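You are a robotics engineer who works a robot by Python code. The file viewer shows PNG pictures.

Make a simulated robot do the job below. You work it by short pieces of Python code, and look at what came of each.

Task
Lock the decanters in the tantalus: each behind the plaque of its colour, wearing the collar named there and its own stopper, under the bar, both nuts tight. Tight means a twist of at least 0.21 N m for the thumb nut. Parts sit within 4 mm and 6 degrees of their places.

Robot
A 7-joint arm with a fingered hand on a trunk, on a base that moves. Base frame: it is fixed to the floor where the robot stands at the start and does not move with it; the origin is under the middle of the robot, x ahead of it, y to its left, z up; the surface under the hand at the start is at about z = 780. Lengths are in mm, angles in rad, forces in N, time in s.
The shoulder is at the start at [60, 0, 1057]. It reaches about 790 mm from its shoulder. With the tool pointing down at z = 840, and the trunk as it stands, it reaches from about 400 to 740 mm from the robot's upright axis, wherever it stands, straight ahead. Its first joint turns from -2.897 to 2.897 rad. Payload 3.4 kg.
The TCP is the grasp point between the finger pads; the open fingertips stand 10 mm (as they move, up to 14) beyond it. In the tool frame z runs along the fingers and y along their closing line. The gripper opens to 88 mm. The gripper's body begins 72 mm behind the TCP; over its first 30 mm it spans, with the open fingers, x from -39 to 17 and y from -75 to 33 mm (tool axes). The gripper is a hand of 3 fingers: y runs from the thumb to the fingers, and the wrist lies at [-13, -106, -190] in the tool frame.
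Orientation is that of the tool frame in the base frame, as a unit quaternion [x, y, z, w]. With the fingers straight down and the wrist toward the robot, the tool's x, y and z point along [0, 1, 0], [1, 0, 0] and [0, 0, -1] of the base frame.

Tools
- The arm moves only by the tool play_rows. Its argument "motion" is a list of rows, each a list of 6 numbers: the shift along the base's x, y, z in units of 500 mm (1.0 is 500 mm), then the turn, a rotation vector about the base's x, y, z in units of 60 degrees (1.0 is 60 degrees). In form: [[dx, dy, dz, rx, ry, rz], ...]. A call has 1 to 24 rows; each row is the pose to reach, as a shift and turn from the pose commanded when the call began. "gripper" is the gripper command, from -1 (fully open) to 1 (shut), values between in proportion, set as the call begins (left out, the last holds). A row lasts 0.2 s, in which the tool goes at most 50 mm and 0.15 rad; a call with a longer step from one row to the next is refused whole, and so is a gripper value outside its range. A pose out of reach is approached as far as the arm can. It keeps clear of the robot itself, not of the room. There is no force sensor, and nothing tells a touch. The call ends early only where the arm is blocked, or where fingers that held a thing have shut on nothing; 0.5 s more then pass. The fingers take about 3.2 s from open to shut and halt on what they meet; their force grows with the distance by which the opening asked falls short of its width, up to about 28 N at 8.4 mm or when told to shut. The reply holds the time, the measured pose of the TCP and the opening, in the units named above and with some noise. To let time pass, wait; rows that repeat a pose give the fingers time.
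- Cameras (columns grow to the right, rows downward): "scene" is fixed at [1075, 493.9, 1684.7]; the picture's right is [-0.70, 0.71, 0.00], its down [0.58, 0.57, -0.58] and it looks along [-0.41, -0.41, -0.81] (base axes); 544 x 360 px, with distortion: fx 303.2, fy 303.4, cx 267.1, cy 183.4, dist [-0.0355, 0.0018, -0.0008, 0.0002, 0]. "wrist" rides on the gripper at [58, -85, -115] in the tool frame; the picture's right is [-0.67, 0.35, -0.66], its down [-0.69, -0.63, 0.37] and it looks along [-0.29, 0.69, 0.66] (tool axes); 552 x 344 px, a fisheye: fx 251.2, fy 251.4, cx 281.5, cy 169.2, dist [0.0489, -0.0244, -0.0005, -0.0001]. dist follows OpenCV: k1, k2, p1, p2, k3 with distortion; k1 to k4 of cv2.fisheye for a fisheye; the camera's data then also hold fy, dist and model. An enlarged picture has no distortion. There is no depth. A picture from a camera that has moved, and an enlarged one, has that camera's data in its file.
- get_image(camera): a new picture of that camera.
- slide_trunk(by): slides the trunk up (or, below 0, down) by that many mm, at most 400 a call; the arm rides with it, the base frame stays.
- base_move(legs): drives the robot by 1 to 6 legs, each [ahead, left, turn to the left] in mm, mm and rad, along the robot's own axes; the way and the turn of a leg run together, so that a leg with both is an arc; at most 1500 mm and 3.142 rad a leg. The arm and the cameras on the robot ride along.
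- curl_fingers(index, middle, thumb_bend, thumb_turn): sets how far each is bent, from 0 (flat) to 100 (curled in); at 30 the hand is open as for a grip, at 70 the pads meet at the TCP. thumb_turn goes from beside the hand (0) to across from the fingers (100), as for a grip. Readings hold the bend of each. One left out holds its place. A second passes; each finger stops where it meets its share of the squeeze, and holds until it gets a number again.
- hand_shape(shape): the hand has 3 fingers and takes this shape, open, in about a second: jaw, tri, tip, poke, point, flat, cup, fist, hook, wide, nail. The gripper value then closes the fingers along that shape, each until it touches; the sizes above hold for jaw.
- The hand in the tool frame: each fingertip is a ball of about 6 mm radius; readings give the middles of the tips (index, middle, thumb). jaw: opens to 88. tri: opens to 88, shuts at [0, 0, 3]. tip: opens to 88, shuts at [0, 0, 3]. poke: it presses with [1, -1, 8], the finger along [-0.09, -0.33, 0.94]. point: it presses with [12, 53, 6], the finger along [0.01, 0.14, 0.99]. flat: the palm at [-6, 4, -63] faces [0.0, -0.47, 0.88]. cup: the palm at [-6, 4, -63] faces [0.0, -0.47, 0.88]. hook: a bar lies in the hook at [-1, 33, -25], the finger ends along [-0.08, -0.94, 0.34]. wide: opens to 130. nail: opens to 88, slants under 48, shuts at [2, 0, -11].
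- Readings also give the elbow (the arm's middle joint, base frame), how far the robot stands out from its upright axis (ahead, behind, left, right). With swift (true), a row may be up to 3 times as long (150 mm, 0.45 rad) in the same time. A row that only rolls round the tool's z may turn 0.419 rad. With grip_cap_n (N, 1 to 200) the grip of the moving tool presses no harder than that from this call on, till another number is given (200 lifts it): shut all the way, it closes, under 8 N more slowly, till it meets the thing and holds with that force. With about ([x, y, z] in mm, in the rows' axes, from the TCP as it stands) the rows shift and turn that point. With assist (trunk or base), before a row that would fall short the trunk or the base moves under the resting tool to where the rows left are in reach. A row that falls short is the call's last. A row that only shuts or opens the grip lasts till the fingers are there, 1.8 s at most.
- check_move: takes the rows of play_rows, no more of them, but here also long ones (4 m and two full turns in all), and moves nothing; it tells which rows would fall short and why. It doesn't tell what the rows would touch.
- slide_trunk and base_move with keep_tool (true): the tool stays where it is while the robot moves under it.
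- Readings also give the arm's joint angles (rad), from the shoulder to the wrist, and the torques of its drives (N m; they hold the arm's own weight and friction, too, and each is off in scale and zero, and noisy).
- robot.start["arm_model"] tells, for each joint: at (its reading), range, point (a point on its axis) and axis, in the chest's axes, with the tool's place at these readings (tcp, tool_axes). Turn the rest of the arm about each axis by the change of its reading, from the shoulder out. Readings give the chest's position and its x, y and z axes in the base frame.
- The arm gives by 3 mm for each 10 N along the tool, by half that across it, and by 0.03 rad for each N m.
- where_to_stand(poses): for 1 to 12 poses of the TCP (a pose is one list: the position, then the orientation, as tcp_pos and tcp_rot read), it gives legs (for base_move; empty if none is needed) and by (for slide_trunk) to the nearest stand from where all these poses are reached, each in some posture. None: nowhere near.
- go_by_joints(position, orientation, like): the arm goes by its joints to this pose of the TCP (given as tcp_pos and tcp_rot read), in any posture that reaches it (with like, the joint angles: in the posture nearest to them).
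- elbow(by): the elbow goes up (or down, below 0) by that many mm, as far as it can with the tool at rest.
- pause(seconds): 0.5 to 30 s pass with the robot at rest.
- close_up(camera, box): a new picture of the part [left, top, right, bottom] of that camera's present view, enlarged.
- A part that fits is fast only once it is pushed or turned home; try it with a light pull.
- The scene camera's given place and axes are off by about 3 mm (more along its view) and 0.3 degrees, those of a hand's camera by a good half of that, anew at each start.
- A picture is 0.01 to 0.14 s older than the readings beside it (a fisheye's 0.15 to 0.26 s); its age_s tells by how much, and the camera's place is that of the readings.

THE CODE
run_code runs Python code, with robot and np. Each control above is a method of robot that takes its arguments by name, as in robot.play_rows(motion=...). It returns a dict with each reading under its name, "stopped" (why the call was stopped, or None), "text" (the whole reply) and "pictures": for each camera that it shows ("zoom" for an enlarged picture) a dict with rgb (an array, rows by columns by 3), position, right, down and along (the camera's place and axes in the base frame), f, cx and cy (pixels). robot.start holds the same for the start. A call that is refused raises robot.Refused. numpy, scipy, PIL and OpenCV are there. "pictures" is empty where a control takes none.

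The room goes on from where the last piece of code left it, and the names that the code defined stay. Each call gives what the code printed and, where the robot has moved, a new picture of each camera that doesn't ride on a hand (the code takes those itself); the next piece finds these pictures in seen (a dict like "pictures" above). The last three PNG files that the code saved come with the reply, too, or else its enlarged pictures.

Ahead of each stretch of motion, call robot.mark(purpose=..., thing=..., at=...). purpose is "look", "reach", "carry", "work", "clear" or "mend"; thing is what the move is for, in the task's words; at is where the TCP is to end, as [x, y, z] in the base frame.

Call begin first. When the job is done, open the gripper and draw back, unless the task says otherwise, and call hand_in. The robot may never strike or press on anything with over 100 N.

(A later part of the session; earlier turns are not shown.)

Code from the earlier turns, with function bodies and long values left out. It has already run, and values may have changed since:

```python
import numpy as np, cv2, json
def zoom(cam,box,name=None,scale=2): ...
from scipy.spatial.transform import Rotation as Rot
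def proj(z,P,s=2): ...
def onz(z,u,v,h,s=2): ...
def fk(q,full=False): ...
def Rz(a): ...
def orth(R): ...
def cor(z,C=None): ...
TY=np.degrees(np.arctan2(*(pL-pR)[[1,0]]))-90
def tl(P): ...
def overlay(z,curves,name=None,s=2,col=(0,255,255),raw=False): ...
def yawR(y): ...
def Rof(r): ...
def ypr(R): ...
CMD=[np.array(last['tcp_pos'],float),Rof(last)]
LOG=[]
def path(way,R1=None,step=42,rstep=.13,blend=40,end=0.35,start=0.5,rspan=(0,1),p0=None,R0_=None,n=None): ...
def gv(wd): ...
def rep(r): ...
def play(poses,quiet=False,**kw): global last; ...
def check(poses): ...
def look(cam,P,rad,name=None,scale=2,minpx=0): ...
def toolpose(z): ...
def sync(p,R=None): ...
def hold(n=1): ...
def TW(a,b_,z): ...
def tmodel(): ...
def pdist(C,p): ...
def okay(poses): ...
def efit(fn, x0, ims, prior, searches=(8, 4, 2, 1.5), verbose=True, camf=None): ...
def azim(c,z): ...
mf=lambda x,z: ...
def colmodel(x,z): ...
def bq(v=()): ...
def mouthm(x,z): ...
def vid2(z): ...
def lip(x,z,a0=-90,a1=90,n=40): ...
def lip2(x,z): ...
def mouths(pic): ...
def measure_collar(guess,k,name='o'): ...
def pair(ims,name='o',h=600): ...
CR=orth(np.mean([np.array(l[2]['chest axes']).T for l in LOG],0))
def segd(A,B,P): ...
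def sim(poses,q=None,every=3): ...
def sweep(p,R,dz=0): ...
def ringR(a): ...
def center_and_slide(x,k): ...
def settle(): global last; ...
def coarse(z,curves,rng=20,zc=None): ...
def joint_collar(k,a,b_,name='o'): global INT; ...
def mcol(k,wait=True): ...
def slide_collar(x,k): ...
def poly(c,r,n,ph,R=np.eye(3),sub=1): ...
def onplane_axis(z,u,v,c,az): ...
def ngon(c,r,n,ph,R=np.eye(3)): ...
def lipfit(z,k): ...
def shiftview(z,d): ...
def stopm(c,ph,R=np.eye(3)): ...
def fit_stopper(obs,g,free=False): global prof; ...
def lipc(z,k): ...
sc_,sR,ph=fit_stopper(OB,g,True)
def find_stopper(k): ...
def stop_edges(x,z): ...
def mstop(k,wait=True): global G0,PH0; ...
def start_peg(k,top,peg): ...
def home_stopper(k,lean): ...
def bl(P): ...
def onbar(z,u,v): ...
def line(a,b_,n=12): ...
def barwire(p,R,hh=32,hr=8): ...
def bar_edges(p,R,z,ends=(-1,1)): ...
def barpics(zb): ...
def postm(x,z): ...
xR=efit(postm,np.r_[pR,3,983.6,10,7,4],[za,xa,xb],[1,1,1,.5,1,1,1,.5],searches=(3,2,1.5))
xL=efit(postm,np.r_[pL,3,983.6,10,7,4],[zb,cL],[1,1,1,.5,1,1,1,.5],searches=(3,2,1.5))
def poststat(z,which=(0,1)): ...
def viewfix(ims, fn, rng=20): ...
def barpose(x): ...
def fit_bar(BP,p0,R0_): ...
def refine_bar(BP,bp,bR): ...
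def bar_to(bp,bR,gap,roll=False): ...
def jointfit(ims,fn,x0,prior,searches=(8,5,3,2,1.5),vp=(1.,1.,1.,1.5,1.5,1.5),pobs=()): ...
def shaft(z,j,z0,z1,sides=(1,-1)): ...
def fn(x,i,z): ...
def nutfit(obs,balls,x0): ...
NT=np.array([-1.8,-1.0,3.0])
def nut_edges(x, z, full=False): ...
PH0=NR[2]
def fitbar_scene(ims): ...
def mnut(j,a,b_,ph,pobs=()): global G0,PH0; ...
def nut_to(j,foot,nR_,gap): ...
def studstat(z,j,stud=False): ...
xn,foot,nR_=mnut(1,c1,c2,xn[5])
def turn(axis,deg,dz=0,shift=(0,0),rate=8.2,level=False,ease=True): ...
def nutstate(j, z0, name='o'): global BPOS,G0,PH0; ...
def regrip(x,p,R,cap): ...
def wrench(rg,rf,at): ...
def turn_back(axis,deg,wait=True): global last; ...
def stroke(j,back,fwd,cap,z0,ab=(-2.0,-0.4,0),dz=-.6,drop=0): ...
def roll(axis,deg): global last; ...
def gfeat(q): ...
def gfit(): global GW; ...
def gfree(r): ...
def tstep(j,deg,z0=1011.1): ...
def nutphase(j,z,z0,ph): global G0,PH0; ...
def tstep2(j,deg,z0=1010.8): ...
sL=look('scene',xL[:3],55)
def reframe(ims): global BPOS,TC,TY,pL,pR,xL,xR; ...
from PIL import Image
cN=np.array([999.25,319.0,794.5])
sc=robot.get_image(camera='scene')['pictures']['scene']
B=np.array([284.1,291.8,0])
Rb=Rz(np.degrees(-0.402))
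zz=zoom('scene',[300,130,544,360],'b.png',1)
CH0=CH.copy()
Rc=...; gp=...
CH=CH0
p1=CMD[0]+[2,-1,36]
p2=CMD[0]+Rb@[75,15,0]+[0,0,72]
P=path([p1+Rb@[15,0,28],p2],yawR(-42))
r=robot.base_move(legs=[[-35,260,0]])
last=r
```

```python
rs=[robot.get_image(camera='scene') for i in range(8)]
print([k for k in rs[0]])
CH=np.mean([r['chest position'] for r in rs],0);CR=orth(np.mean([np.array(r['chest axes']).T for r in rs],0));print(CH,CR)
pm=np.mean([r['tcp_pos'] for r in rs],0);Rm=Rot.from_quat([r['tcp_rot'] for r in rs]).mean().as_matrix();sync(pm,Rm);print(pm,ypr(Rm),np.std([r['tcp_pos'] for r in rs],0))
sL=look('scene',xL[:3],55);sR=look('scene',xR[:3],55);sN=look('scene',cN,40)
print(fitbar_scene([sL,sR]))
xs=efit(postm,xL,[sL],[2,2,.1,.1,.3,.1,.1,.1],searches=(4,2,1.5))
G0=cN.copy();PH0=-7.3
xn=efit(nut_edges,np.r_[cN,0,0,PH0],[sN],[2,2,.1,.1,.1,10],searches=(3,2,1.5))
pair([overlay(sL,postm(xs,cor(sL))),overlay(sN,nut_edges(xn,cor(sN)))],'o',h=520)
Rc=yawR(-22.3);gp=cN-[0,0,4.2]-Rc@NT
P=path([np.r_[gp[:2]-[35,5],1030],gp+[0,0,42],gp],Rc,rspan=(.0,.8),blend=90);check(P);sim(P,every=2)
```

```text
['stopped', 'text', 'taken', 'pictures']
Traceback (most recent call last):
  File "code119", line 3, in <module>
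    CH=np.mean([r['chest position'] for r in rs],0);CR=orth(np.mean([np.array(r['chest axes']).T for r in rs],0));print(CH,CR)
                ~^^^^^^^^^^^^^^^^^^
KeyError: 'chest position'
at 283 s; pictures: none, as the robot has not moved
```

```python
print(rs[0]['text'],rs[0]['taken'])
CH=np.array(last['chest position']);CR=orth(np.array(last['chest axes']).T)
pf,Rf=fk(np.array(last['joint angles']));print('fk',CR@pf+CH,last['tcp_pos'])
ws=[robot.get_image(camera='wrist')['pictures']['wrist'] for i in range(4)];print([w['position'] for w in ws])
sync(last['tcp_pos'],Rof(last));print(ypr(CMD[1]))
sL=look('scene',xL[:3],55);sR=look('scene',xR[:3],55);sN=look('scene',cN,40)
print(fitbar_scene([sL,sR]))
xs=efit(postm,xL,[sL],[2,2,.1,.1,.3,.1,.1,.1],searches=(4,2,1.5))
G0=cN.copy();PH0=-7.3
xn=efit(nut_edges,np.r_[cN,0,0,PH0],[sN],[2,2,.1,.1,.1,10],searches=(3,2,1.5))
pair([overlay(sL,postm(xs,cor(sL))),overlay(sN,nut_edges(xn,cor(sN)))],'o',h=520)
Rc=yawR(-22.3);gp=cN-[0,0,4.2]-Rc@NT
P=path([np.r_[gp[:2]-[35,5],1030],gp+[0,0,42],gp],Rc,rspan=(.0,.8),blend=90);check(P);sim(P,every=2)
```

```text
taken 
fk [ 773.89  277.8  1080.55] [772.0, 278.0, 1081.3]
[array([ 748.1,  377.8, 1194. ]), array([ 748.1,  377.8, 1194. ]), array([ 748.1,  377.8, 1194. ]), array([ 748.1,  377.8, 1194. ])]
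[-42.46  -0.21  -0.09]
efit [662.56 175.82 -24.6 ] n 95 inl 0.88
(array([662.56, 175.82, 995.6 ]), array([[ 0.91,  0.42,  0.  ],
       [-0.42,  0.91,  0.  ],
       [ 0.  ,  0.  ,  1.  ]]))
efit [ 717.6   293.4  1005.      3.03  980.11    9.      6.51    3.84] n 79 inl 0.78
efit [999.25 319.5  794.51   0.01  -0.01  -8.44] n 92 inl 0.72
every row is in reach
fingertips at the last pose, as now bent (base frame): [[1029.0, 314.0, 789.0], [1024.0, 301.0, 789.0], [975.0, 331.0, 789.0]]
0 [  72.  150. 1076.] -41.0 [ 0.3   0.01  0.17  1.84 -0.18  0.66  0.29] 0.0 elbow [-340.  200. 1318.] forearm-post [397, 265] hand [317, 166] cam [405, 210]
2 [ 129.  190. 1058.] -37.0 [ 0.22  0.23  0.22  1.63 -0.29  0.66  0.38] 0.0 elbow [-285.  193. 1303.] forearm-post [411, 253] hand [360, 190] cam [433, 223]
4 [ 191.  234. 1026.] -32.0 [ 0.13  0.51  0.23  1.36 -0.37  0.68  0.41] 0.0 elbow [-222.  197. 1269.] forearm-post [425, 247] hand [411, 223] cam [468, 247]
6 [227. 260. 958.] -27.0 [ 0.08  0.74  0.23  1.22 -0.41  0.58  0.39] 0.0 elbow [-178.  202. 1228.] forearm-post [406, 208] hand [422, 219] cam [478, 248]
8 [239. 268. 877.] -22.0 [ 0.08  0.92  0.24  1.18 -0.44  0.43  0.33] 0.0 elbow [-149.  201. 1188.] forearm-post [379, 158] hand [421, 215] cam [477, 245]
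10 [246. 272. 808.] -22.0 [ 0.03  1.1   0.18  1.09 -0.47  0.34  0.37] 0.0 elbow [-130.  209. 1147.] forearm-post [369, 129] hand [433, 231] cam [483, 252]
11 [246. 272. 793.] -22.0 [ 0.03  1.13  0.17  1.08 -0.47  0.32  0.38] 0.0 elbow [-127.  211. 1138.] forearm-post [368, 123] hand [435, 236] cam [483, 252]
at 283 s; pictures: scene, o.png
```

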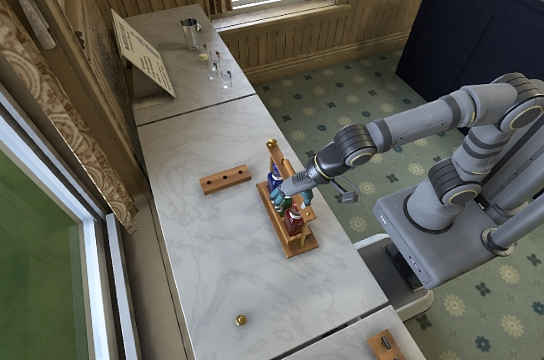

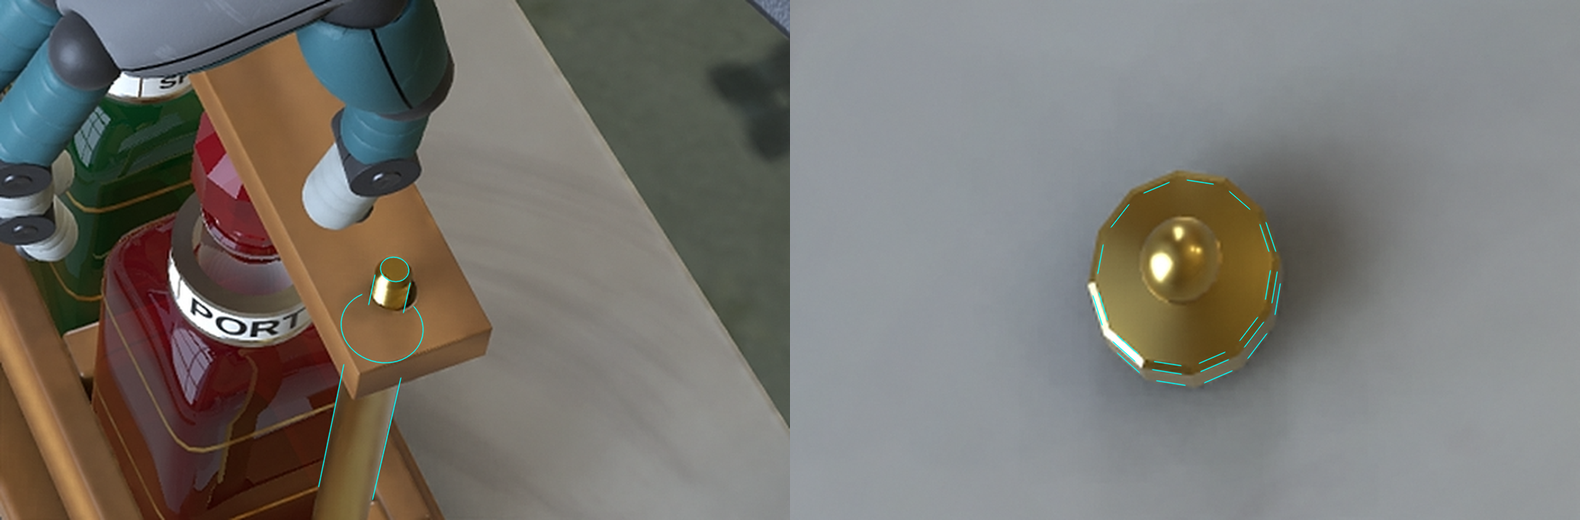

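```python
reframe([sL,sR])
xs=efit(lambda x,z:[c for i,c in enumerate(postm(np.r_[x,xL[2:]],z)) if i in(0,2,3)],xL[:2],[sL],[2,2],searches=(3,2,1.5))
robot.mark(purpose='reach',thing='left thumb nut',at=gp.tolist())
P=path([np.r_[gp[:2]-[35,5],1030],gp+[0,0,42]],Rc,rspan=(.0,.8),blend=90);okay(P)
play(P);settle();rep(last);print(last['elbow'],tl(np.array(last['elbow'])))
a=look('wrist',cN,40);b_=look('scene',cN,60)
G0=cN.copy();PH0=-8.
x0=np.r_[cN,0,0,PH0];x0[:3]+=coarse(a,nut_edges(x0,cor(a)),40)
xw=efit(nut_edges,x0,[a],[1,1,1,.1,.1,10],searches=(6,3,2))
cw=onz(cor(a),*proj(cor(a),xw[:3])[0],794.6);print(cw,toolpose(a)[0],CMD[0])
pair([overlay(a,nut_edges(xw,cor(a))),overlay(b_,nut_edges(xn,cor(b_)))],'o',h=600)
```

```text
efit [662.88 176.48 -24.6 ] n 97 inl 0.81
frame [ 663.31  176.29 1004.91] -24.7918499277783 [ 717.92  294.53 1005.  ] [ 608.7    58.05 1004.81]
efit [717.55 293.41] n 52 inl 0.71
t 286.8 stop None tcp [1000.9, 319.2, 833.6] ypr [-22.59   0.13   0.22] err [ 0.04 -1.09 -1.7 ] [ 0.13  0.22 -0.29] w 42.9 
   q [0.026, 1.044, 0.168, 1.098, -0.391, 0.384, 0.316] tau [-0.26, -14.96, 1.17, -4.02, -0.07, -0.41, 0.1] chest 1057.5 
   tips [[4.5, 27.8, 2.4], [-8.6, 28.0, 2.6], [0.0, -29.2, 2.6]]
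t 287.3 stop None tcp [1000.8, 319.2, 833.6] ypr [-22.59   0.06   0.32] err [-0.06 -1.09 -1.7 ] [ 0.06  0.32 -0.29] w 42.9 
   q [0.026, 1.042, 0.168, 1.098, -0.391, 0.386, 0.316] tau [-0.2, -14.61, 1.35, -4.27, -0.05, -0.35, 0.06] chest 1057.5 
   tips [[4.5, 27.8, 2.4], [-8.6, 28.0, 2.6], [0.0, -29.2, 2.6]]
[628.6, 425.0, 1157.9] [-135.8   211.23 1157.9 ]
efit [997.51 321.39 796.99   0.01   0.49  -8.56] n 88 inl 0.76
[998.35 320.08 794.6 ] [1000.27  319.46  832.06] [1000.86  320.29  835.3 ]
at 287 s; pictures: scene, o.png
```

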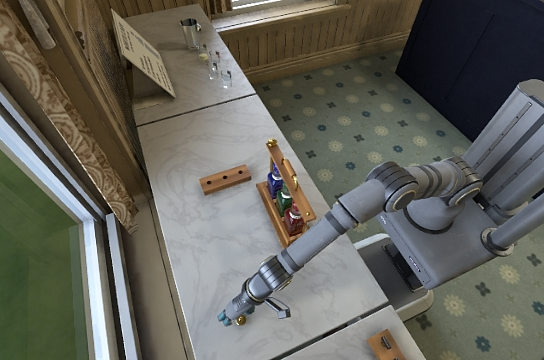

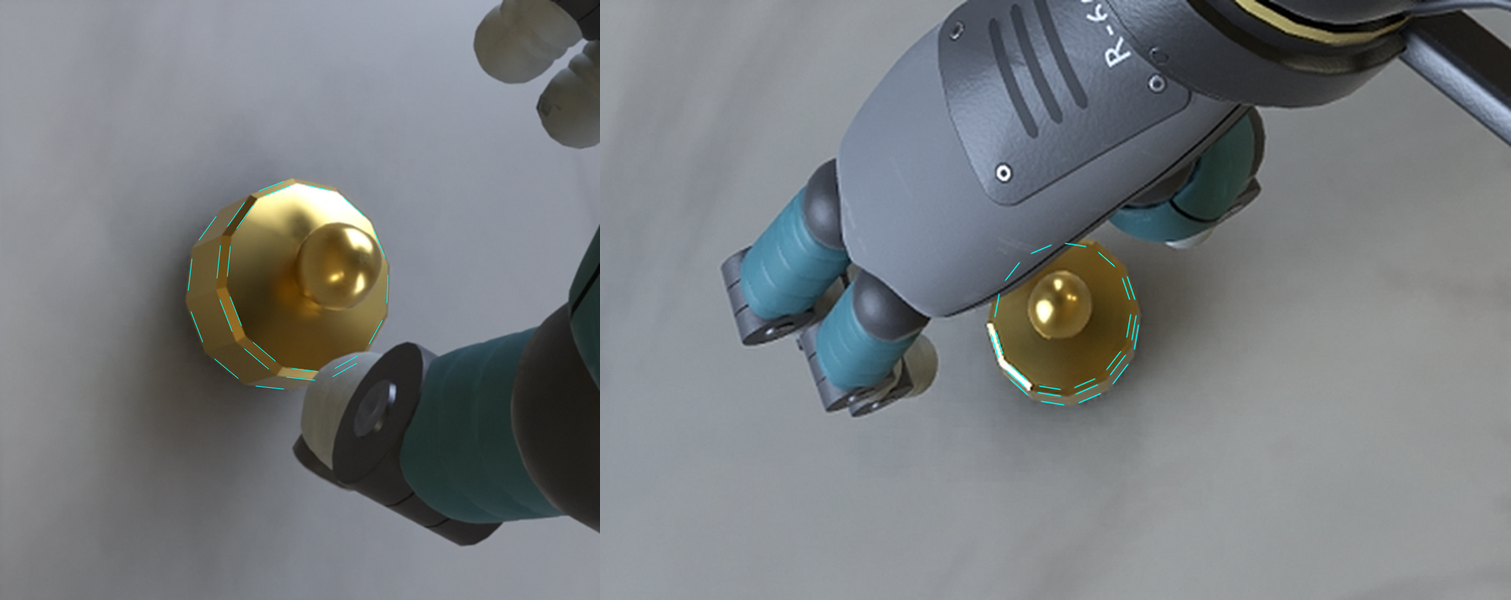

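```python
p,R=toolpose(a);dz=.7;c=onz(cor(a),*proj(cor(a),xw[:3])[0],794.6-dz)
sync(p);gp=c-[0,0,4.2]-Rc@NT;print(gp-p)
P=path([gp],Rc,step=20);okay(P);play(P,gripper=gv(38))
rf=last
play(hold(),gripper=1,grip_cap_n=14)
a=look('wrist',cN,40);b_=look('scene',cN,60)
p,R=toolpose(a);G0=p+R@(NT-[0,0,4.2])
x0=np.r_[G0,0,0,PH0];x0[:3]+=coarse(a,nut_edges(x0,cor(a)),20)
xw=efit(nut_edges,x0,[a],[1,1,1,3,3,10],searches=(6,3,2));print('in tool',R.T@(xw[:3]-p), R.T@(onz(cor(a),*proj(cor(a),xw[:3])[0],794.6)-p))
pair([overlay(a,nut_edges(xw,cor(a))),overlay(b_,nut_edges(xn,cor(b_)))],'o',h=600)
```

```text
[ -0.07   1.53 -39.36]
t 288.1 stop None tcp [1002.4, 320.7, 793.9] ypr [-22.59   0.06   0.32] err [ 2.2  -0.29  1.2 ] [ 0.06  0.32 -0.29] w 37.4 
   q [0.002, 1.134, 0.134, 1.063, -0.396, 0.328, 0.339] tau [-0.59, -14.38, 0.89, -3.91, -0.11, -0.41, 0.11] chest 1056.1 
   tips [[5.0, 24.5, 4.5], [-9.2, 24.6, 3.6], [0.4, -24.8, 1.2]]
t 289.6 stop None tcp [1002.0, 320.5, 793.6] ypr [-22.59   0.06   0.32] err [ 1.8  -0.49  0.9 ] [ 0.06  0.32 -0.29] w 20.5 
   q [0.002, 1.133, 0.134, 1.065, -0.396, 0.325, 0.339] tau [-0.36, -15.16, 1.19, -4.06, -0.06, -0.4, 0.07] chest 1056.1 
   tips [[6.2, 14.8, 2.8], [-10.2, 15.9, 3.1], [0.2, -18.3, 2.0]]
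efit [998.87 319.79 795.41   2.3   -0.2   -8.8 ] n 73 inl 0.62
in tool [-2.2  -1.32 -2.18] [-2.62 -0.73 -1.37]
at 290 s; pictures: scene, o.png
```

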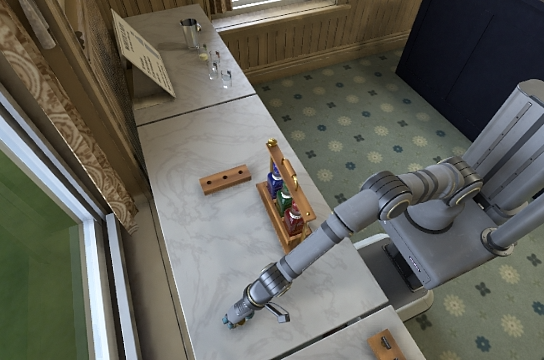

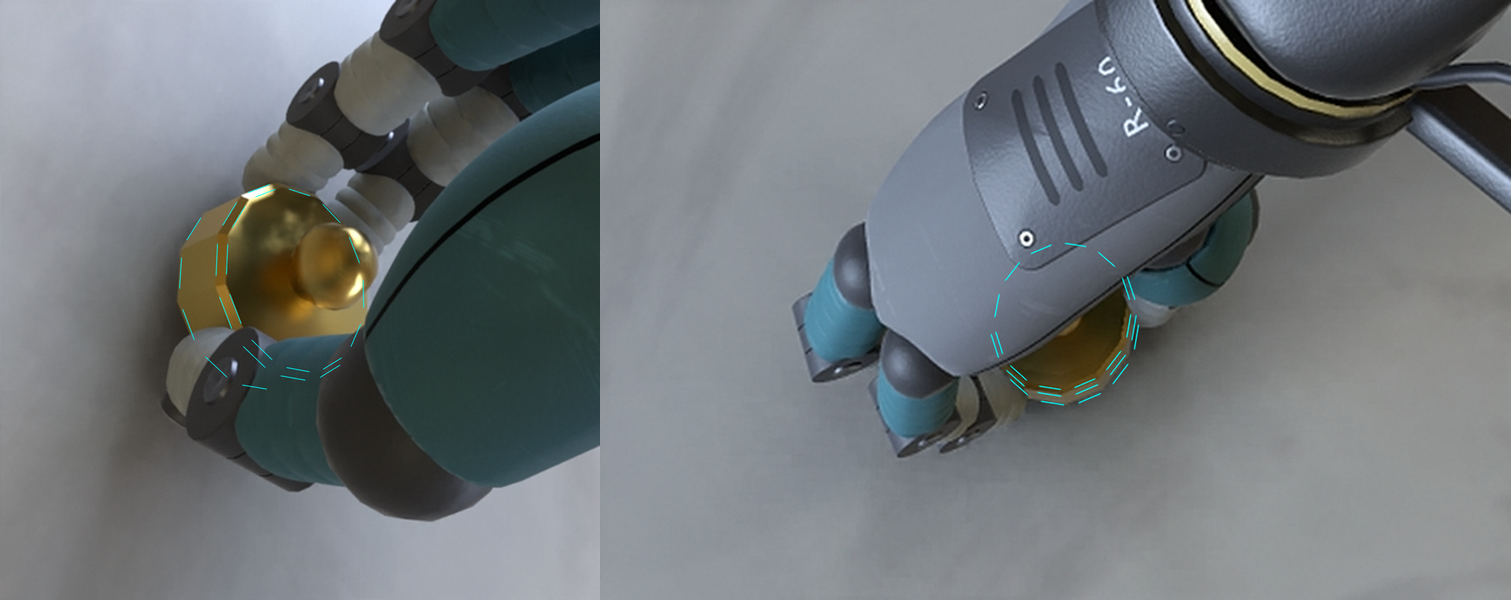

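```python
xL[:2]=[717.6,293.6];pL=xL[:3]
inT=np.array([-2.4,-1.0,-1.5]);Rh=yawR(TY+10)
hp=xL[:3]+[0,0,8+15.5]-Rh@inT
robot.mark(purpose='carry',thing='left thumb nut',at=(hp-[0,0,11]).tolist())
P=path([CMD[0]+[0,0,60],np.r_[CMD[0][:2]-[70,5],1050],hp+[0,0,34],hp],Rh,blend=[30,90,25],rspan=(.1,.85),start=.3,end=.3);okay(P);sim(P,every=3)
play(P);settle();rep(last)
STUD=True
a=look('wrist',xL[:3]+[0,0,8],42);b_=look('scene',xL[:3]+[0,0,12],55)
x,foot,nR_=mnut(0,a,b_,-8.8+7.5)
```

```text
0 [245. 273. 805.] -22.0 [ 0.01  1.1   0.14  1.1  -0.39  0.32  0.33] 0.0 elbow [-130.  214. 1146.] forearm-post [372, 131] hand [433, 232] cam [483, 253]
3 [227. 263. 910.] -21.0 [ 0.11  0.81  0.25  1.26 -0.36  0.46  0.23] 0.0 elbow [-165.  196. 1213.] forearm-post [384, 174] hand [412, 205] cam [466, 232]
6 [ 181.  237. 1020.] -18.0 [ 0.31  0.5   0.41  1.42 -0.23  0.62  0.05] 0.0 elbow [-227.  175. 1271.] forearm-post [402, 233] hand [396, 210] cam [444, 221]
9 [  82.  180. 1056.] -16.0 [ 0.73  0.1   0.58  1.82  0.21  0.63 -0.43] 0.0 elbow [-323.  184. 1314.] forearm-post [371, 243] hand [337, 161] cam [391, 191]
12 [   1.  132. 1039.] -15.0 [ 0.88 -0.16  0.45  2.12  0.64  0.69 -0.96] 0.0 elbow [-374.  224. 1320.] forearm-post [338, 248] hand [276, 115] cam [351, 181]
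13 [   1.  132. 1027.] -15.0 [ 0.87 -0.15  0.45  2.15  0.66  0.66 -0.99] 0.0 elbow [-371.  220. 1320.] forearm-post [330, 237] hand [271, 102] cam [346, 171]
t 293.6 stop None tcp [720.6, 296.6, 1030.3] ypr [-15.11   0.16  -0.02] err [1.42 0.93 3.3 ] [ 0.16 -0.02 -0.32] w 20.5 
   q [0.761, -0.138, 0.36, 2.14, 0.625, 0.649, -0.946] tau [-0.23, -5.1, 0.24, -4.81, 0.23, -0.26, 0.06] chest 1056.5 
   tips [[4.8, 14.8, 1.7], [-8.5, 15.8, 2.2], [1.8, -17.3, 2.4]]
t 294.1 stop None tcp [720.5, 296.6, 1030.3] ypr [-15.11   0.16  -0.02] err [1.32 0.93 3.3 ] [ 0.16 -0.02 -0.32] w 20.5 
   q [0.761, -0.138, 0.36, 2.14, 0.625, 0.649, -0.946] tau [-0.31, -5.63, 0.16, -4.61, 0.23, -0.21, 0.06] chest 1056.5 
   tips [[4.8, 14.8, 1.7], [-8.5, 15.8, 2.2], [1.8, -17.3, 2.4]]
wrist (np.int64(54), array([ 717.67,  295.74, 1031.36,    0.82,   -0.18,   -2.43]))
efit [ 719.26  294.79 1031.01    0.38    0.24   -2.47] n 88 inl 0.51
view [-0.96 -0.59  0.7   0.58 -0.61  1.02] x [ 718.68  294.8  1029.66    1.04   -0.86   -1.57] inl 0.69 375 []
foot-stud [1.32 1.48 9.16] in tool [-2.33 -1.1  -1.35] tool-cmd [1.17 1.09 1.31]
at 294 s; pictures: scene, o.png
```

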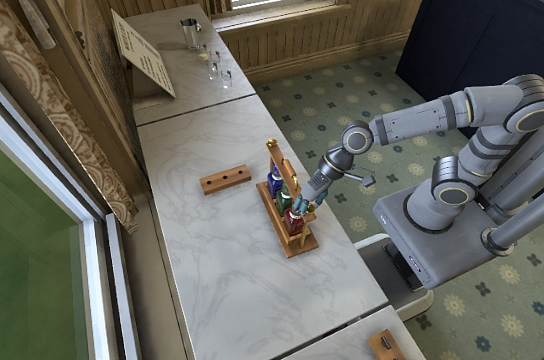

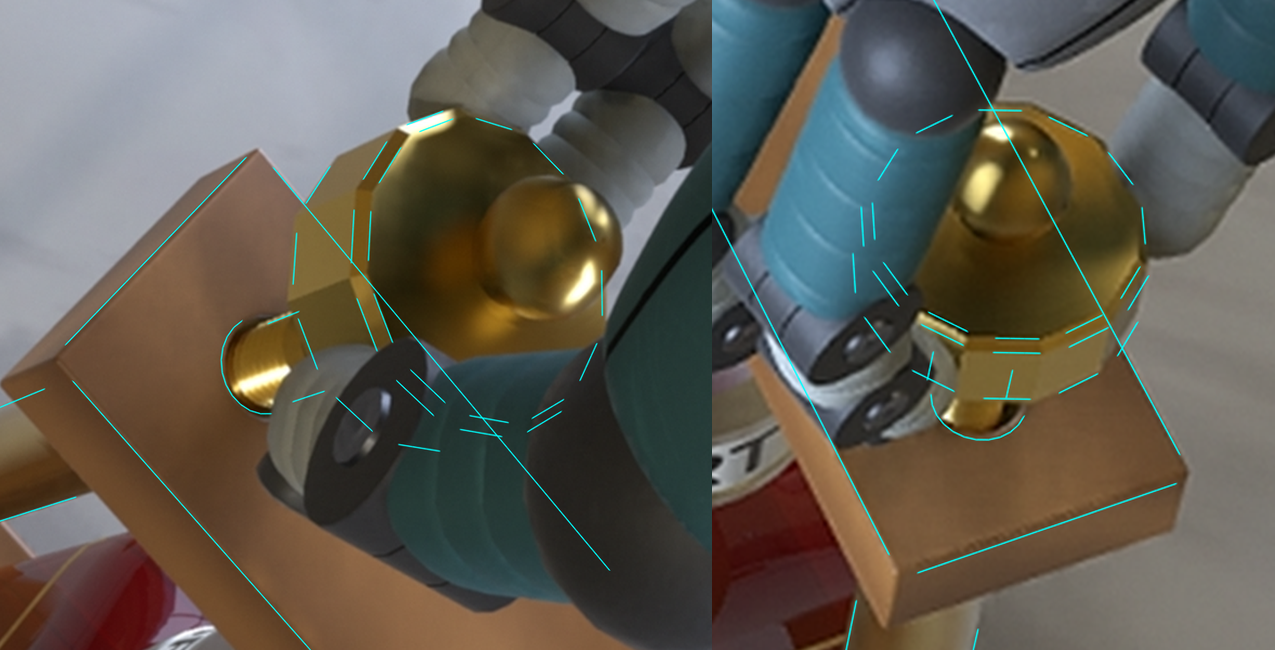

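```python
BPOS=(np.array([662.62,175.95,995.6]),Rz(-24.6))
x,foot,nR_=mnut(0,a,b_,-1.5)
sync(*toolpose(a))
nRh=Rot.from_rotvec(Rot.from_matrix(nR_).as_rotvec()*.5).as_matrix();footh=x[:3]-nRh@[0,0,15.5]
P=[nut_to(0,footh,nRh,g) for g in (6,3,1,-1,-2.5)];okay(P);rf=last
play(P);settle();rep(last)
STUD=False
a=look('wrist',xL[:3]+[0,0,8],42);b_=look('scene',xL[:3]+[0,0,12],55)
x,foot,nR_=mnut(0,a,b_,-1.5)
wrench(last,gfree(last),np.r_[xL[:2],1007])
```

```text
wrist (np.int64(52), array([ 717.76,  295.58, 1031.39,    1.03,   -0.58,   -2.06]))
efit [ 719.23  294.75 1030.86    0.81    0.82   -2.22] n 89 inl 0.55
view [-0.96 -0.15  1.29  1.42 -0.81  1.63] x [ 718.58  294.6  1029.49    0.77   -0.47   -1.77] inl 0.7 368 []
foot-stud [1.11 1.21 8.99] in tool [-2.19 -1.36 -1.74] tool-cmd [1.29 0.7  0.76]
t 295.4 stop None tcp [720.8, 296.1, 1018.3] ypr [-14.47  -0.21   0.27] err [1.32 0.74 2.05] [0.03 0.13 0.58] w 20.4 
   q [0.754, -0.12, 0.354, 2.159, 0.637, 0.618, -0.981] tau [-0.48, -4.73, 0.37, -4.03, 0.16, -0.27, 0.06] chest 1056.5 
   tips [[6.3, 15.2, 2.8], [-8.5, 15.8, 2.2], [-0.9, -18.0, 2.0]]
t 295.9 stop None tcp [720.8, 296.1, 1018.2] ypr [-14.47  -0.21   0.27] err [1.32 0.74 1.95] [0.03 0.13 0.58] w 20.4 
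   q [0.754, -0.12, 0.356, 2.159, 0.635, 0.618, -0.979] tau [-0.22, -5.18, 0.28, -4.28, 0.17, -0.22, 0.05] chest 1056.5 
   tips [[6.3, 15.2, 2.8], [-8.5, 15.8, 2.2], [-0.9, -18.0, 2.0]]
wrist (np.int64(53), array([ 717.4 ,  293.31, 1019.77,    2.1 ,   -0.12,    0.64]))
efit [ 718.29  292.82 1019.57    2.17    1.49    0.32] n 84 inl 0.63
view [ 0.2   0.04  0.66  1.06 -0.32  1.31] x [ 717.82  292.77 1018.55    2.2    -0.47    0.91] inl 0.74 310 []
foot-stud [ 0.35 -0.23 -1.94] in tool [-2.98 -0.7  -1.55] tool-cmd [-0.23  0.12  0.73]
   dtau [ 0.02  0.66  0.06  0.01 -0.02 -0.02 -0.01] F [ 0.58 -0.32 -1.07] M [0.01 0.   0.01] sd Mz 0.07
at 296 s; pictures: scene, o.png
```

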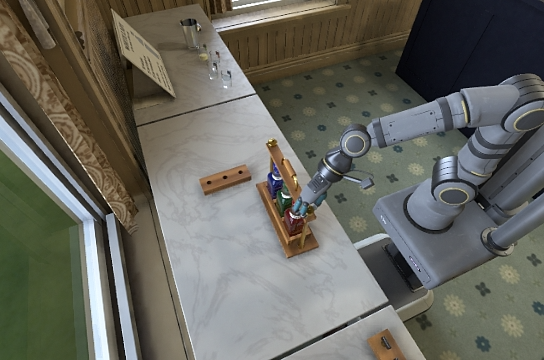

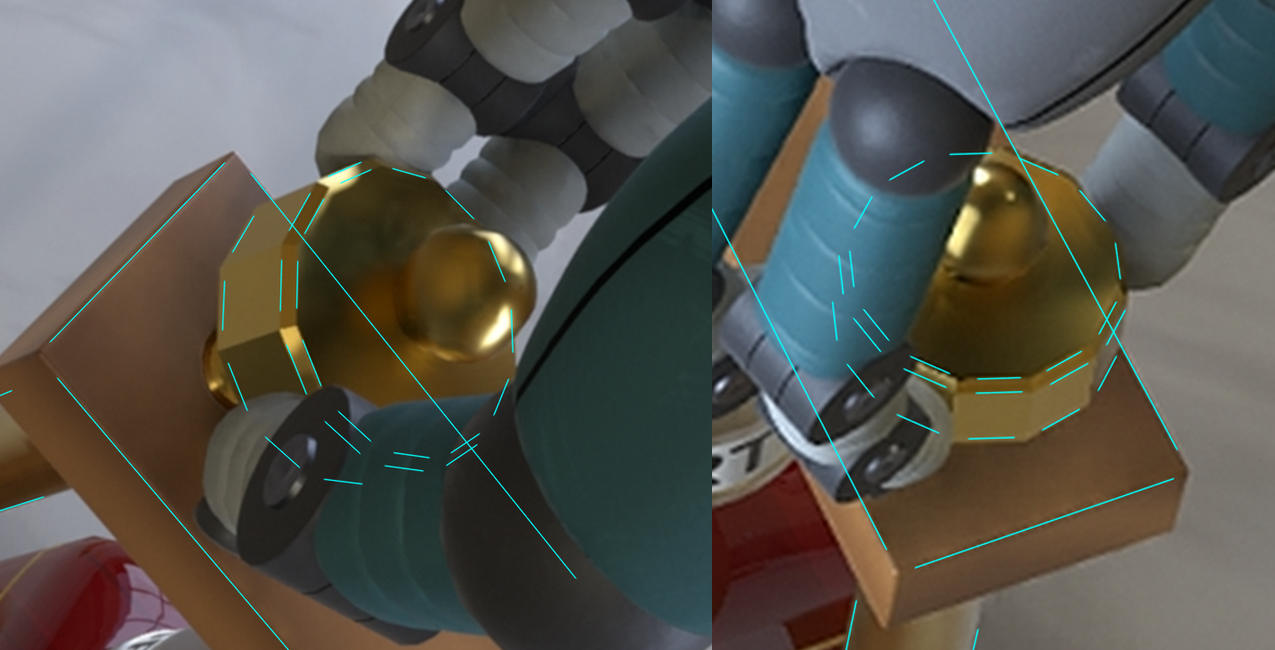

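```python
zh=look('scene',TW(0,70,1020),110)
zc=cor(zh)
cs=[line(TW(0,v,995.6),TW(0,v,1045),10) for v in(40,50,60,70,80)]+[line(TW(0,0,1043),TW(0,80,1043),10)]
Image.fromarray(overlay(zh,cs)).save('o.png')
ax=CMD[0]+CMD[1]@[-2.2,-0.6,0]
P=turn(ax,-128,-.9);check(P);sim(P,every=3)
P=turn(ax,60,0);check(P);sim(P,every=3)
```

```text
every row is in reach
fingertips at the last pose, as now bent (base frame): [[710.0, 277.0, 1013.0], [700.0, 289.0, 1013.0], [732.0, 303.0, 1014.0]]
0 [   1.  132. 1016.] -19.0 [ 0.76 -0.14  0.37  2.19  0.6   0.57 -0.87] 0.0 elbow [-373.  217. 1320.] forearm-post [329, 227] hand [267, 92] cam [347, 163]
3 [   2.  131. 1016.] -43.0 [ 0.94 -0.22  0.66  2.23  0.16  0.45 -0.01] 0.0 elbow [-380.  242. 1318.] forearm-post [362, 227] hand [267, 91] cam [370, 163]
6 [   3.  131. 1016.] -67.0 [ 1.27 -0.28  1.09  2.17 -0.21  0.58  0.78] 0.0 elbow [-367.  269. 1312.] forearm-post [390, 227] hand [269, 91] cam [383, 163]
9 [   3.  130. 1016.] -91.0 [ 1.64 -0.34  1.51  2.04 -0.31  0.84  1.28] 0.0 elbow [-340.  287. 1304.] forearm-post [408, 227] hand [271, 91] cam [383, 163]
12 [   3.  129. 1016.] -115.0 [ 1.92 -0.65  1.64  1.86  0.02  1.1   1.38] 0.0 elbow [-295.  346. 1263.] forearm-post [416, 227] hand [275, 91] cam [371, 163]
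15 [   3.  128. 1015.] -139.0 [ 2.12 -0.87  1.67  1.65  0.22  1.41  1.57] 0.0 elbow [-247.  361. 1224.] forearm-post [413, 227] hand [278, 91] cam [348, 163]
16 [   2.  128. 1015.] -143.0 [ 2.16 -0.89  1.68  1.62  0.24  1.46  1.61] 0.0 elbow [-240.  360. 1219.] forearm-post [411, 227] hand [278, 91] cam [343, 163]
every row is in reach
fingertips at the last pose, as now bent (base frame): [[723.0, 310.0, 1014.0], [734.0, 300.0, 1014.0], [705.0, 282.0, 1015.0]]
0 [   1.  132. 1016.] -11.0 [ 0.75 -0.11  0.33  2.16  0.68  0.65 -1.08] 0.0 elbow [-367.  210. 1320.] forearm-post [318, 227] hand [268, 92] cam [338, 163]
3 [   0.  132. 1016.] 11.0 [ 0.74  0.02  0.27  2.02  0.73  0.9  -1.49] 0.0 elbow [-342.  186. 1317.] forearm-post [288, 227] hand [262, 92] cam [306, 162]
6 [  -1.  131. 1016.] 34.0 [ 0.78  0.17  0.3   1.85  0.66  1.15 -1.76] 0.0 elbow [-314.  159. 1309.] forearm-post [264, 227] hand [249, 92] cam [270, 162]
8 [  -1.  131. 1016.] 45.0 [ 0.82  0.26  0.37  1.75  0.58  1.26 -1.86] 0.0 elbow [-300.  144. 1302.] forearm-post [257, 227] hand [245, 92] cam [253, 162]
at 296 s; pictures: scene, o.png
```

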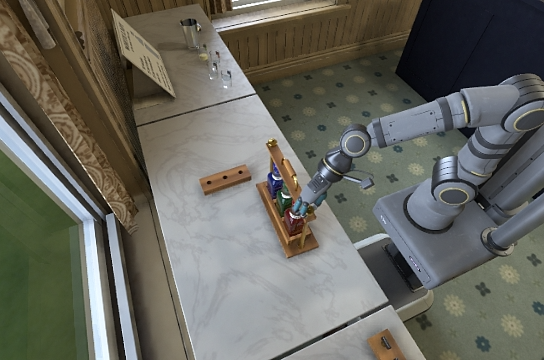

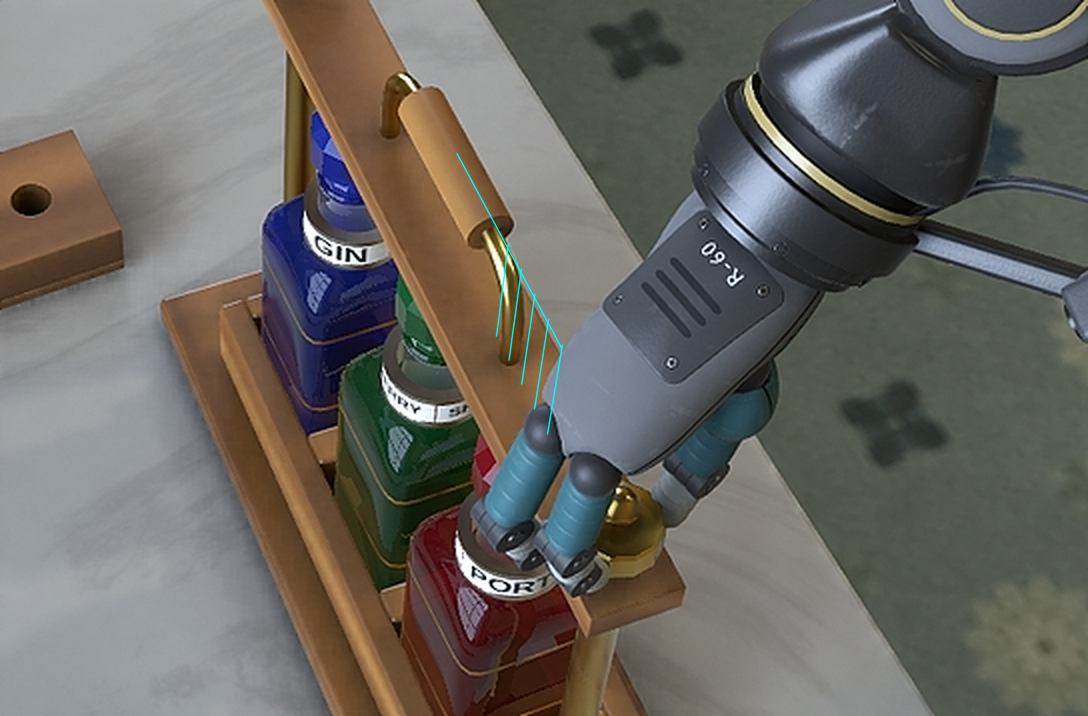

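```python
robot.mark(purpose='work',thing='left thumb nut',at=(xL[:3]+[0,0,4]).tolist())
c0=CMD[0].copy();D=[(c0-[0,0,2.2],CMD[1].copy()),(c0-[0,0,3.6],CMD[1].copy())]
ax=CMD[0]+CMD[1]@[-2.3,-0.5,0]
T=[(p-[0,0,3.6],R) for p,R in turn(ax,-128,-1.2,level=True)]
P=D+T;okay(P);play(P);settle();rep(last)
wrench(last,gfree(last),np.r_[xL[:2],1007])
x,p,R=nutstate(0,1014.5);totL=128
```

```text
t 300.2 stop None tcp [720.4, 290.5, 1014.2] ypr [-142.87   -0.26    0.26] err [ 1.02 -0.63  2.74] [-0.26  0.26  0.18] w 19.8 
   q [2.15, -0.939, 1.642, 1.62, 0.288, 1.466, 1.576] tau [0.52, 6.18, -3.52, -1.88, -0.15, -0.16, 0.15] chest 1057.5 
   tips [[5.1, 14.2, 3.4], [-8.5, 15.8, 2.2], [0.0, -18.9, 1.5]]
t 300.7 stop None tcp [720.3, 290.5, 1014.2] ypr [-142.87   -0.26    0.26] err [ 0.92 -0.63  2.74] [-0.26  0.26  0.18] w 19.8 
   q [2.15, -0.941, 1.642, 1.62, 0.288, 1.466, 1.578] tau [0.17, 6.68, -3.84, -1.62, -0.24, -0.2, 0.1] chest 1057.4 
   tips [[5.1, 14.2, 3.4], [-8.5, 15.8, 2.2], [0.0, -18.9, 1.5]]
   dtau [ 0.41 -0.4   0.9   0.6   0.23 -0.19  0.04] F [ 0.07 -1.27 -3.58] M [-0.01  0.01 -0.02] sd Mz 0.07
efit [662.77 176.38 -24.57] n 90 inl 0.74
view [-1.15 -1.81  1.5   1.01 -0.85  0.46] x [ 717.99  293.57 1014.48   -0.1     0.49   21.29] inl 0.68 271 []
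nut z 1014.48 xy off [ 0.39 -0.03] tilt [-0.1   0.49] phase 21.3 phase in hand 14.1 in tool [-2.98 -1.4  -2.33] tool-cmd [-0.71 -0.78  0.7 ]
at 301 s; pictures: scene, o.png
```

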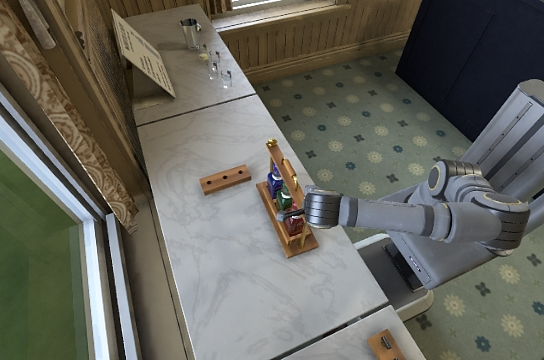

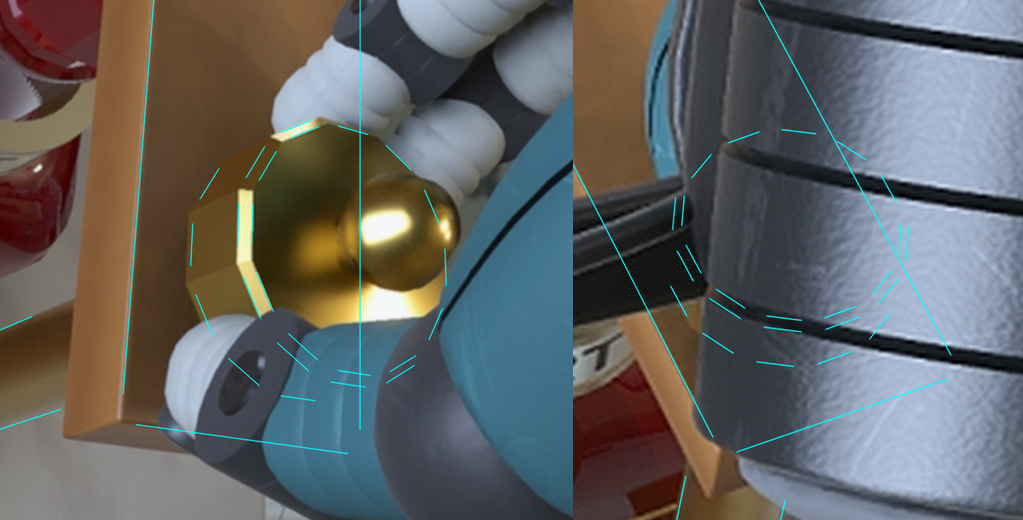

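```python
x,p,R=stroke(0,179,179,14,1013.9,ab=(-2.3,-0.6,0),dz=-.5);totL+=179
wrench(last,gfree(last),np.r_[xL[:2],1007])
x,p,R=stroke(0,179,179,14,1013.3,ab=(-2.1,-0.5,0),dz=-.6);totL+=179
wrench(last,gfree(last),np.r_[xL[:2],1007])
```

```text
dtau [ 0.45 -0.61  0.73  0.64  0.24 -0.19  0.06] F [ 0.12 -1.33 -3.52] M [-0.    0.   -0.05] sd Mz 0.07
t 306.6 stop None tcp [717.0, 296.1, 1012.0] ypr [36.25 -0.15 -0.05] err [-0.6   0.4   0.54] [-0.15 -0.05  0.3 ] w 21.6 
   q [0.71, 0.197, 0.234, 1.829, 0.658, 1.173, -1.798] tau [0.16, -8.65, 0.49, -4.73, 0.21, -0.02, 0.06] chest 1057.8 
   tips [[4.3, 16.7, 2.9], [-9.4, 17.0, 2.5], [-0.4, -18.0, 2.2]]
t 311.8 stop None tcp [719.5, 292.3, 1012.6] ypr [-142.98    0.1    -0.05] err [0.17 0.29 1.64] [ 0.1  -0.05  0.07] w 20.4 
   q [2.159, -0.855, 1.716, 1.625, 0.206, 1.449, 1.646] tau [-0.38, 7.41, -4.72, -2.46, -0.69, -0.09, 0.07] chest 1056.8 
   tips [[6.4, 15.3, 3.5], [-8.8, 16.0, 3.0], [1.1, -18.0, 1.2]]
t 312.3 stop None tcp [719.6, 292.2, 1012.4] ypr [-142.98    0.1    -0.05] err [0.27 0.19 1.44] [ 0.1  -0.05  0.07] w 20.2 
   q [2.159, -0.855, 1.716, 1.625, 0.206, 1.447, 1.644] tau [0.13, 6.81, -4.59, -2.54, -0.62, -0.28, 0.13] chest 1056.9 
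   tips [[6.4, 15.3, 3.5], [-8.8, 16.0, 3.0], [1.1, -18.0, 1.2]]
efit [662.87 176.55 -24.57] n 89 inl 0.72
view [ 0.06  0.06  0.69  0.78 -0.59  0.72] x [ 717.99  293.65 1013.5    -1.59    0.67   -8.83] inl 0.66 264 []
nut z 1013.5 xy off [0.39 0.05] tilt [-1.59  0.67] phase 21.2 phase in hand 14.1 in tool [-2.22 -0.84 -2.87] tool-cmd [-0.67 -0.63 -0.33]
   dtau [ 0.37 -0.06 -0.23  0.01 -0.15 -0.31  0.07] F [ 0.25 -1.65 -0.31] M [-0.01  0.   -0.02] sd Mz 0.07
   dtau [ 0.64 -0.4  -0.24 -0.17 -0.1  -0.35  0.09] F [ 0.51 -1.93 -0.62] M [ 0.    0.   -0.04] sd Mz 0.07
t 319.1 stop None tcp [717.7, 295.3, 1012.2] ypr [36.25 -0.1   0.05] err [ 0.12 -0.91  1.24] [-0.1   0.05  0.3 ] w 20.0 
   q [0.628, 0.192, 0.141, 1.833, 0.675, 1.182, -1.812] tau [0.37, -8.85, 0.11, -4.57, 0.13, 0.01, 0.05] chest 1056.7 
   tips [[6.4, 15.7, 4.4], [-9.9, 17.7, 2.9], [0.1, -18.0, 3.7]]
t 324.3 stop None tcp [719.7, 291.6, 1011.0] ypr [-142.98   -0.05    0.15] err [ 0.39 -0.92  0.64] [-0.05  0.15  0.07] w 20.0 
   q [2.192, -0.749, 1.829, 1.623, 0.086, 1.435, 1.742] tau [0.27, 6.01, -3.16, -2.12, -0.4, 0.72, -0.06] chest 1056.7 
   tips [[4.5, 15.0, 4.0], [-8.9, 16.4, 3.0], [1.0, -17.4, 1.6]]
t 324.8 stop None tcp [719.6, 291.4, 1010.9] ypr [-142.98   -0.05    0.15] err [ 0.29 -1.12  0.54] [-0.05  0.15  0.07] w 20.0 
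   q [2.192, -0.749, 1.829, 1.623, 0.086, 1.435, 1.742] tau [-0.17, 6.58, -3.32, -1.92, -0.44, 0.72, -0.03] chest 1056.7 
   tips [[4.5, 15.0, 4.0], [-8.9, 16.4, 3.0], [0.6, -19.0, 1.3]]
efit [662.76 176.38 -24.57] n 86 inl 0.74
view [-0.25 -0.87  0.78  0.49 -0.41  0.36] x [ 717.93  293.51 1013.19   -0.66    0.78   -8.27] inl 0.7 263 []
nut z 1013.19 xy off [ 0.33 -0.09] tilt [-0.66  0.78] phase 21.7 phase in hand 14.6 in tool [-3.12 -1.01 -2.9 ] tool-cmd [-0.32 -2.11 -0.07]
   dtau [ 0.07 -0.19  0.46  1.01  0.03  0.65 -0.09] F [-2.43  1.77 -1.08] M [-0.    0.01 -0.  ] sd Mz 0.07
at 325 s; pictures: scene, o.png
```

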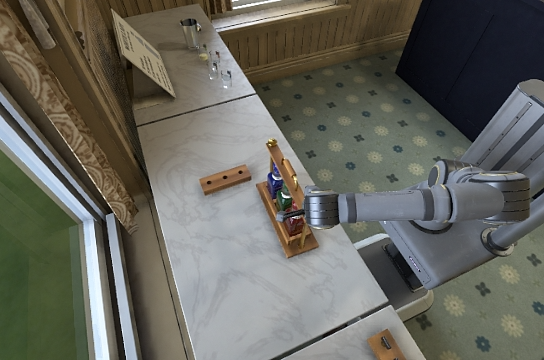

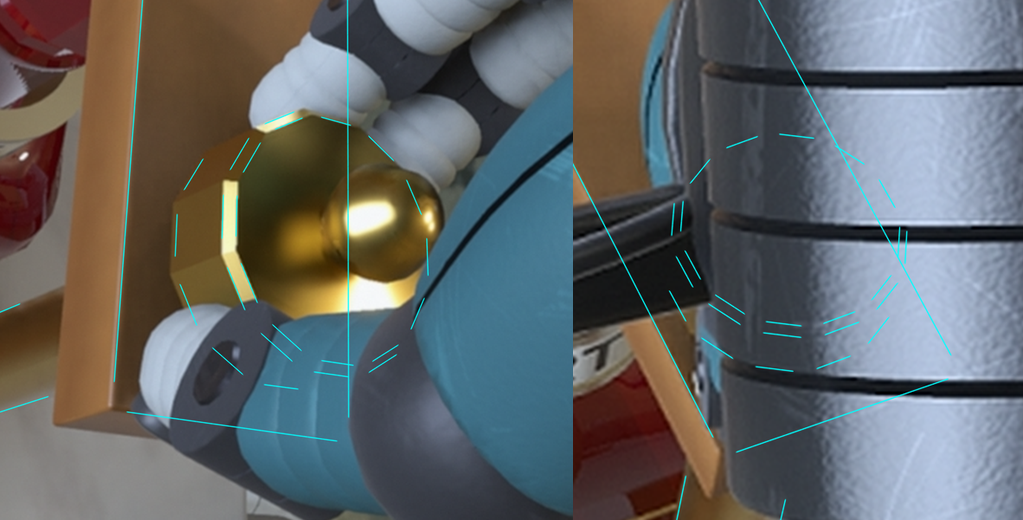

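```python
x,p,R=stroke(0,179,179,14,1012.5,ab=(-2.2,-0.6,0),dz=-.3);totL+=179
w=wrench(last,gfree(last),np.r_[xL[:2],1007])
if abs(w[5])<.12 and abs((x[5]-ypr(R)[0])%30-14.5)<4:
    x,p,R=stroke(0,179,179,14,1011.9,ab=(-2.1,-0.5,0),dz=-.4);totL+=179
    wrench(last,gfree(last),np.r_[xL[:2],1007])
print(totL)
```

```text
dtau [ 0.03 -0.04  0.27  1.09  0.03  0.66 -0.1 ] F [-2.5   1.83 -0.86] M [ 0.01 -0.    0.  ] sd Mz 0.07
t 331.4 stop None tcp [716.5, 297.4, 1010.8] ypr [36.15 -0.26  0.  ] err [-1.46  0.85  0.44] [-0.26  0.    0.2 ] w 21.0 
   q [0.562, 0.19, 0.073, 1.836, 0.691, 1.18, -1.824] tau [-0.05, -8.49, 0.59, -4.32, 0.41, 0.13, 0.04] chest 1056.6 
   tips [[6.2, 15.7, 3.0], [-10.5, 15.3, 2.9], [-0.7, -18.7, 1.7]]
t 336.6 stop None tcp [720.3, 292.0, 1010.2] ypr [-142.72   -0.26    0.26] err [ 0.6  -0.86  0.14] [-0.26  0.26  0.33] w 19.8 
   q [0.735, 0.534, 1.0, 1.628, -0.876, 1.751, 2.477] tau [-1.01, -9.74, 3.81, -3.59, 0.02, 0.58, 0.02] chest 1057.7 
   tips [[6.3, 15.2, 3.9], [-8.9, 17.3, 4.6], [-0.5, -18.8, 2.0]]
t 337.1 stop None tcp [720.3, 292.1, 1010.0] ypr [-142.62   -0.26    0.26] err [ 0.6  -0.76 -0.06] [-0.26  0.26  0.43] w 19.5 
   q [0.735, 0.534, 1.0, 1.628, -0.876, 1.749, 2.475] tau [-0.84, -9.16, 3.44, -4.07, -0.28, 0.49, 0.02] chest 1057.7 
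   tips [[6.3, 15.2, 3.9], [-8.7, 15.9, 2.7], [-0.5, -18.8, 2.0]]
efit [662.8  176.37 -24.59] n 86 inl 0.73
view [ 0.86 -0.44 -0.3   1.07 -0.12  0.58] x [ 717.56  293.76 1012.22    0.36    2.15   23.07] inl 0.72 279 []
nut z 1012.22 xy off [-0.04  0.16] tilt [0.36 2.15] phase 23.1 phase in hand 15.7 in tool [-3.28  0.76 -1.18] tool-cmd [ 0.46 -1.26  0.99]
   dtau [-0.6  -0.72  0.4  -0.64  0.07  0.16 -0.04] F [0.21 1.13 2.34] M [0.01 0.   0.02] sd Mz 0.07
   dtau [-0.66 -0.34  0.48 -0.64  0.06  0.17 -0.04] F [0.21 1.1  2.24] M [0.   0.01 0.02] sd Mz 0.07
t 343.4 stop None tcp [716.9, 297.0, 1012.1] ypr [36.25 -0.1   0.05] err [-1.08  0.3   2.04] [-0.1   0.05  0.3 ] w 22.8 
   q [0.539, 0.192, 0.049, 1.829, 0.691, 1.189, -1.82] tau [0.2, -8.58, 0.3, -4.52, 0.36, -0.13, 0.0] chest 1055.8 
   tips [[4.5, 15.0, 2.9], [-9.9, 15.7, 2.6], [-0.3, -18.9, 1.4]]
t 348.4 stop None tcp [718.8, 291.4, 1010.6] ypr [-142.98   -0.1    -0.21] err [-0.91 -1.61  0.94] [-0.1  -0.21  0.07] w 21.0 
   q [0.703, 0.506, 0.946, 1.628, -0.846, 1.728, 2.461] tau [-1.48, -8.6, 3.77, -3.18, 0.61, 0.27, -0.05] chest 1056.6 
   tips [[4.5, 15.0, 2.9], [-9.4, 15.5, 2.4], [-0.3, -18.9, 1.4]]
t 348.9 stop None tcp [718.8, 291.4, 1010.6] ypr [-143.08   -0.1    -0.2 ] err [-0.91 -1.61  0.94] [-0.1  -0.2  -0.03] w 21.0 
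   q [0.703, 0.506, 0.946, 1.628, -0.845, 1.728, 2.463] tau [-1.52, -8.65, 4.06, -3.02, 0.54, 0.31, -0.05] chest 1056.6 
   tips [[4.5, 15.0, 2.9], [-9.4, 15.5, 2.4], [-0.3, -18.9, 1.4]]
efit [662.76 176.44 -24.56] n 87 inl 0.72
view [ 0.79  0.25  0.89  0.43 -0.33  0.27] x [ 717.61  293.74 1011.25   -0.94    0.6    -8.12] inl 0.7 284 []
nut z 1011.25 xy off [0.01 0.14] tilt [-0.94  0.6 ] phase 21.9 phase in hand 14.9 in tool [-2.76 -1.11 -1.97] tool-cmd [-1.33 -2.14 -0.37]
   dtau [-1.28 -0.14  1.24  0.49  0.9  -0.01 -0.11] F [0.4  4.25 0.13] M [ 0.01 -0.01 -0.02] sd Mz 0.07
844
at 349 s; pictures: scene, o.png
```

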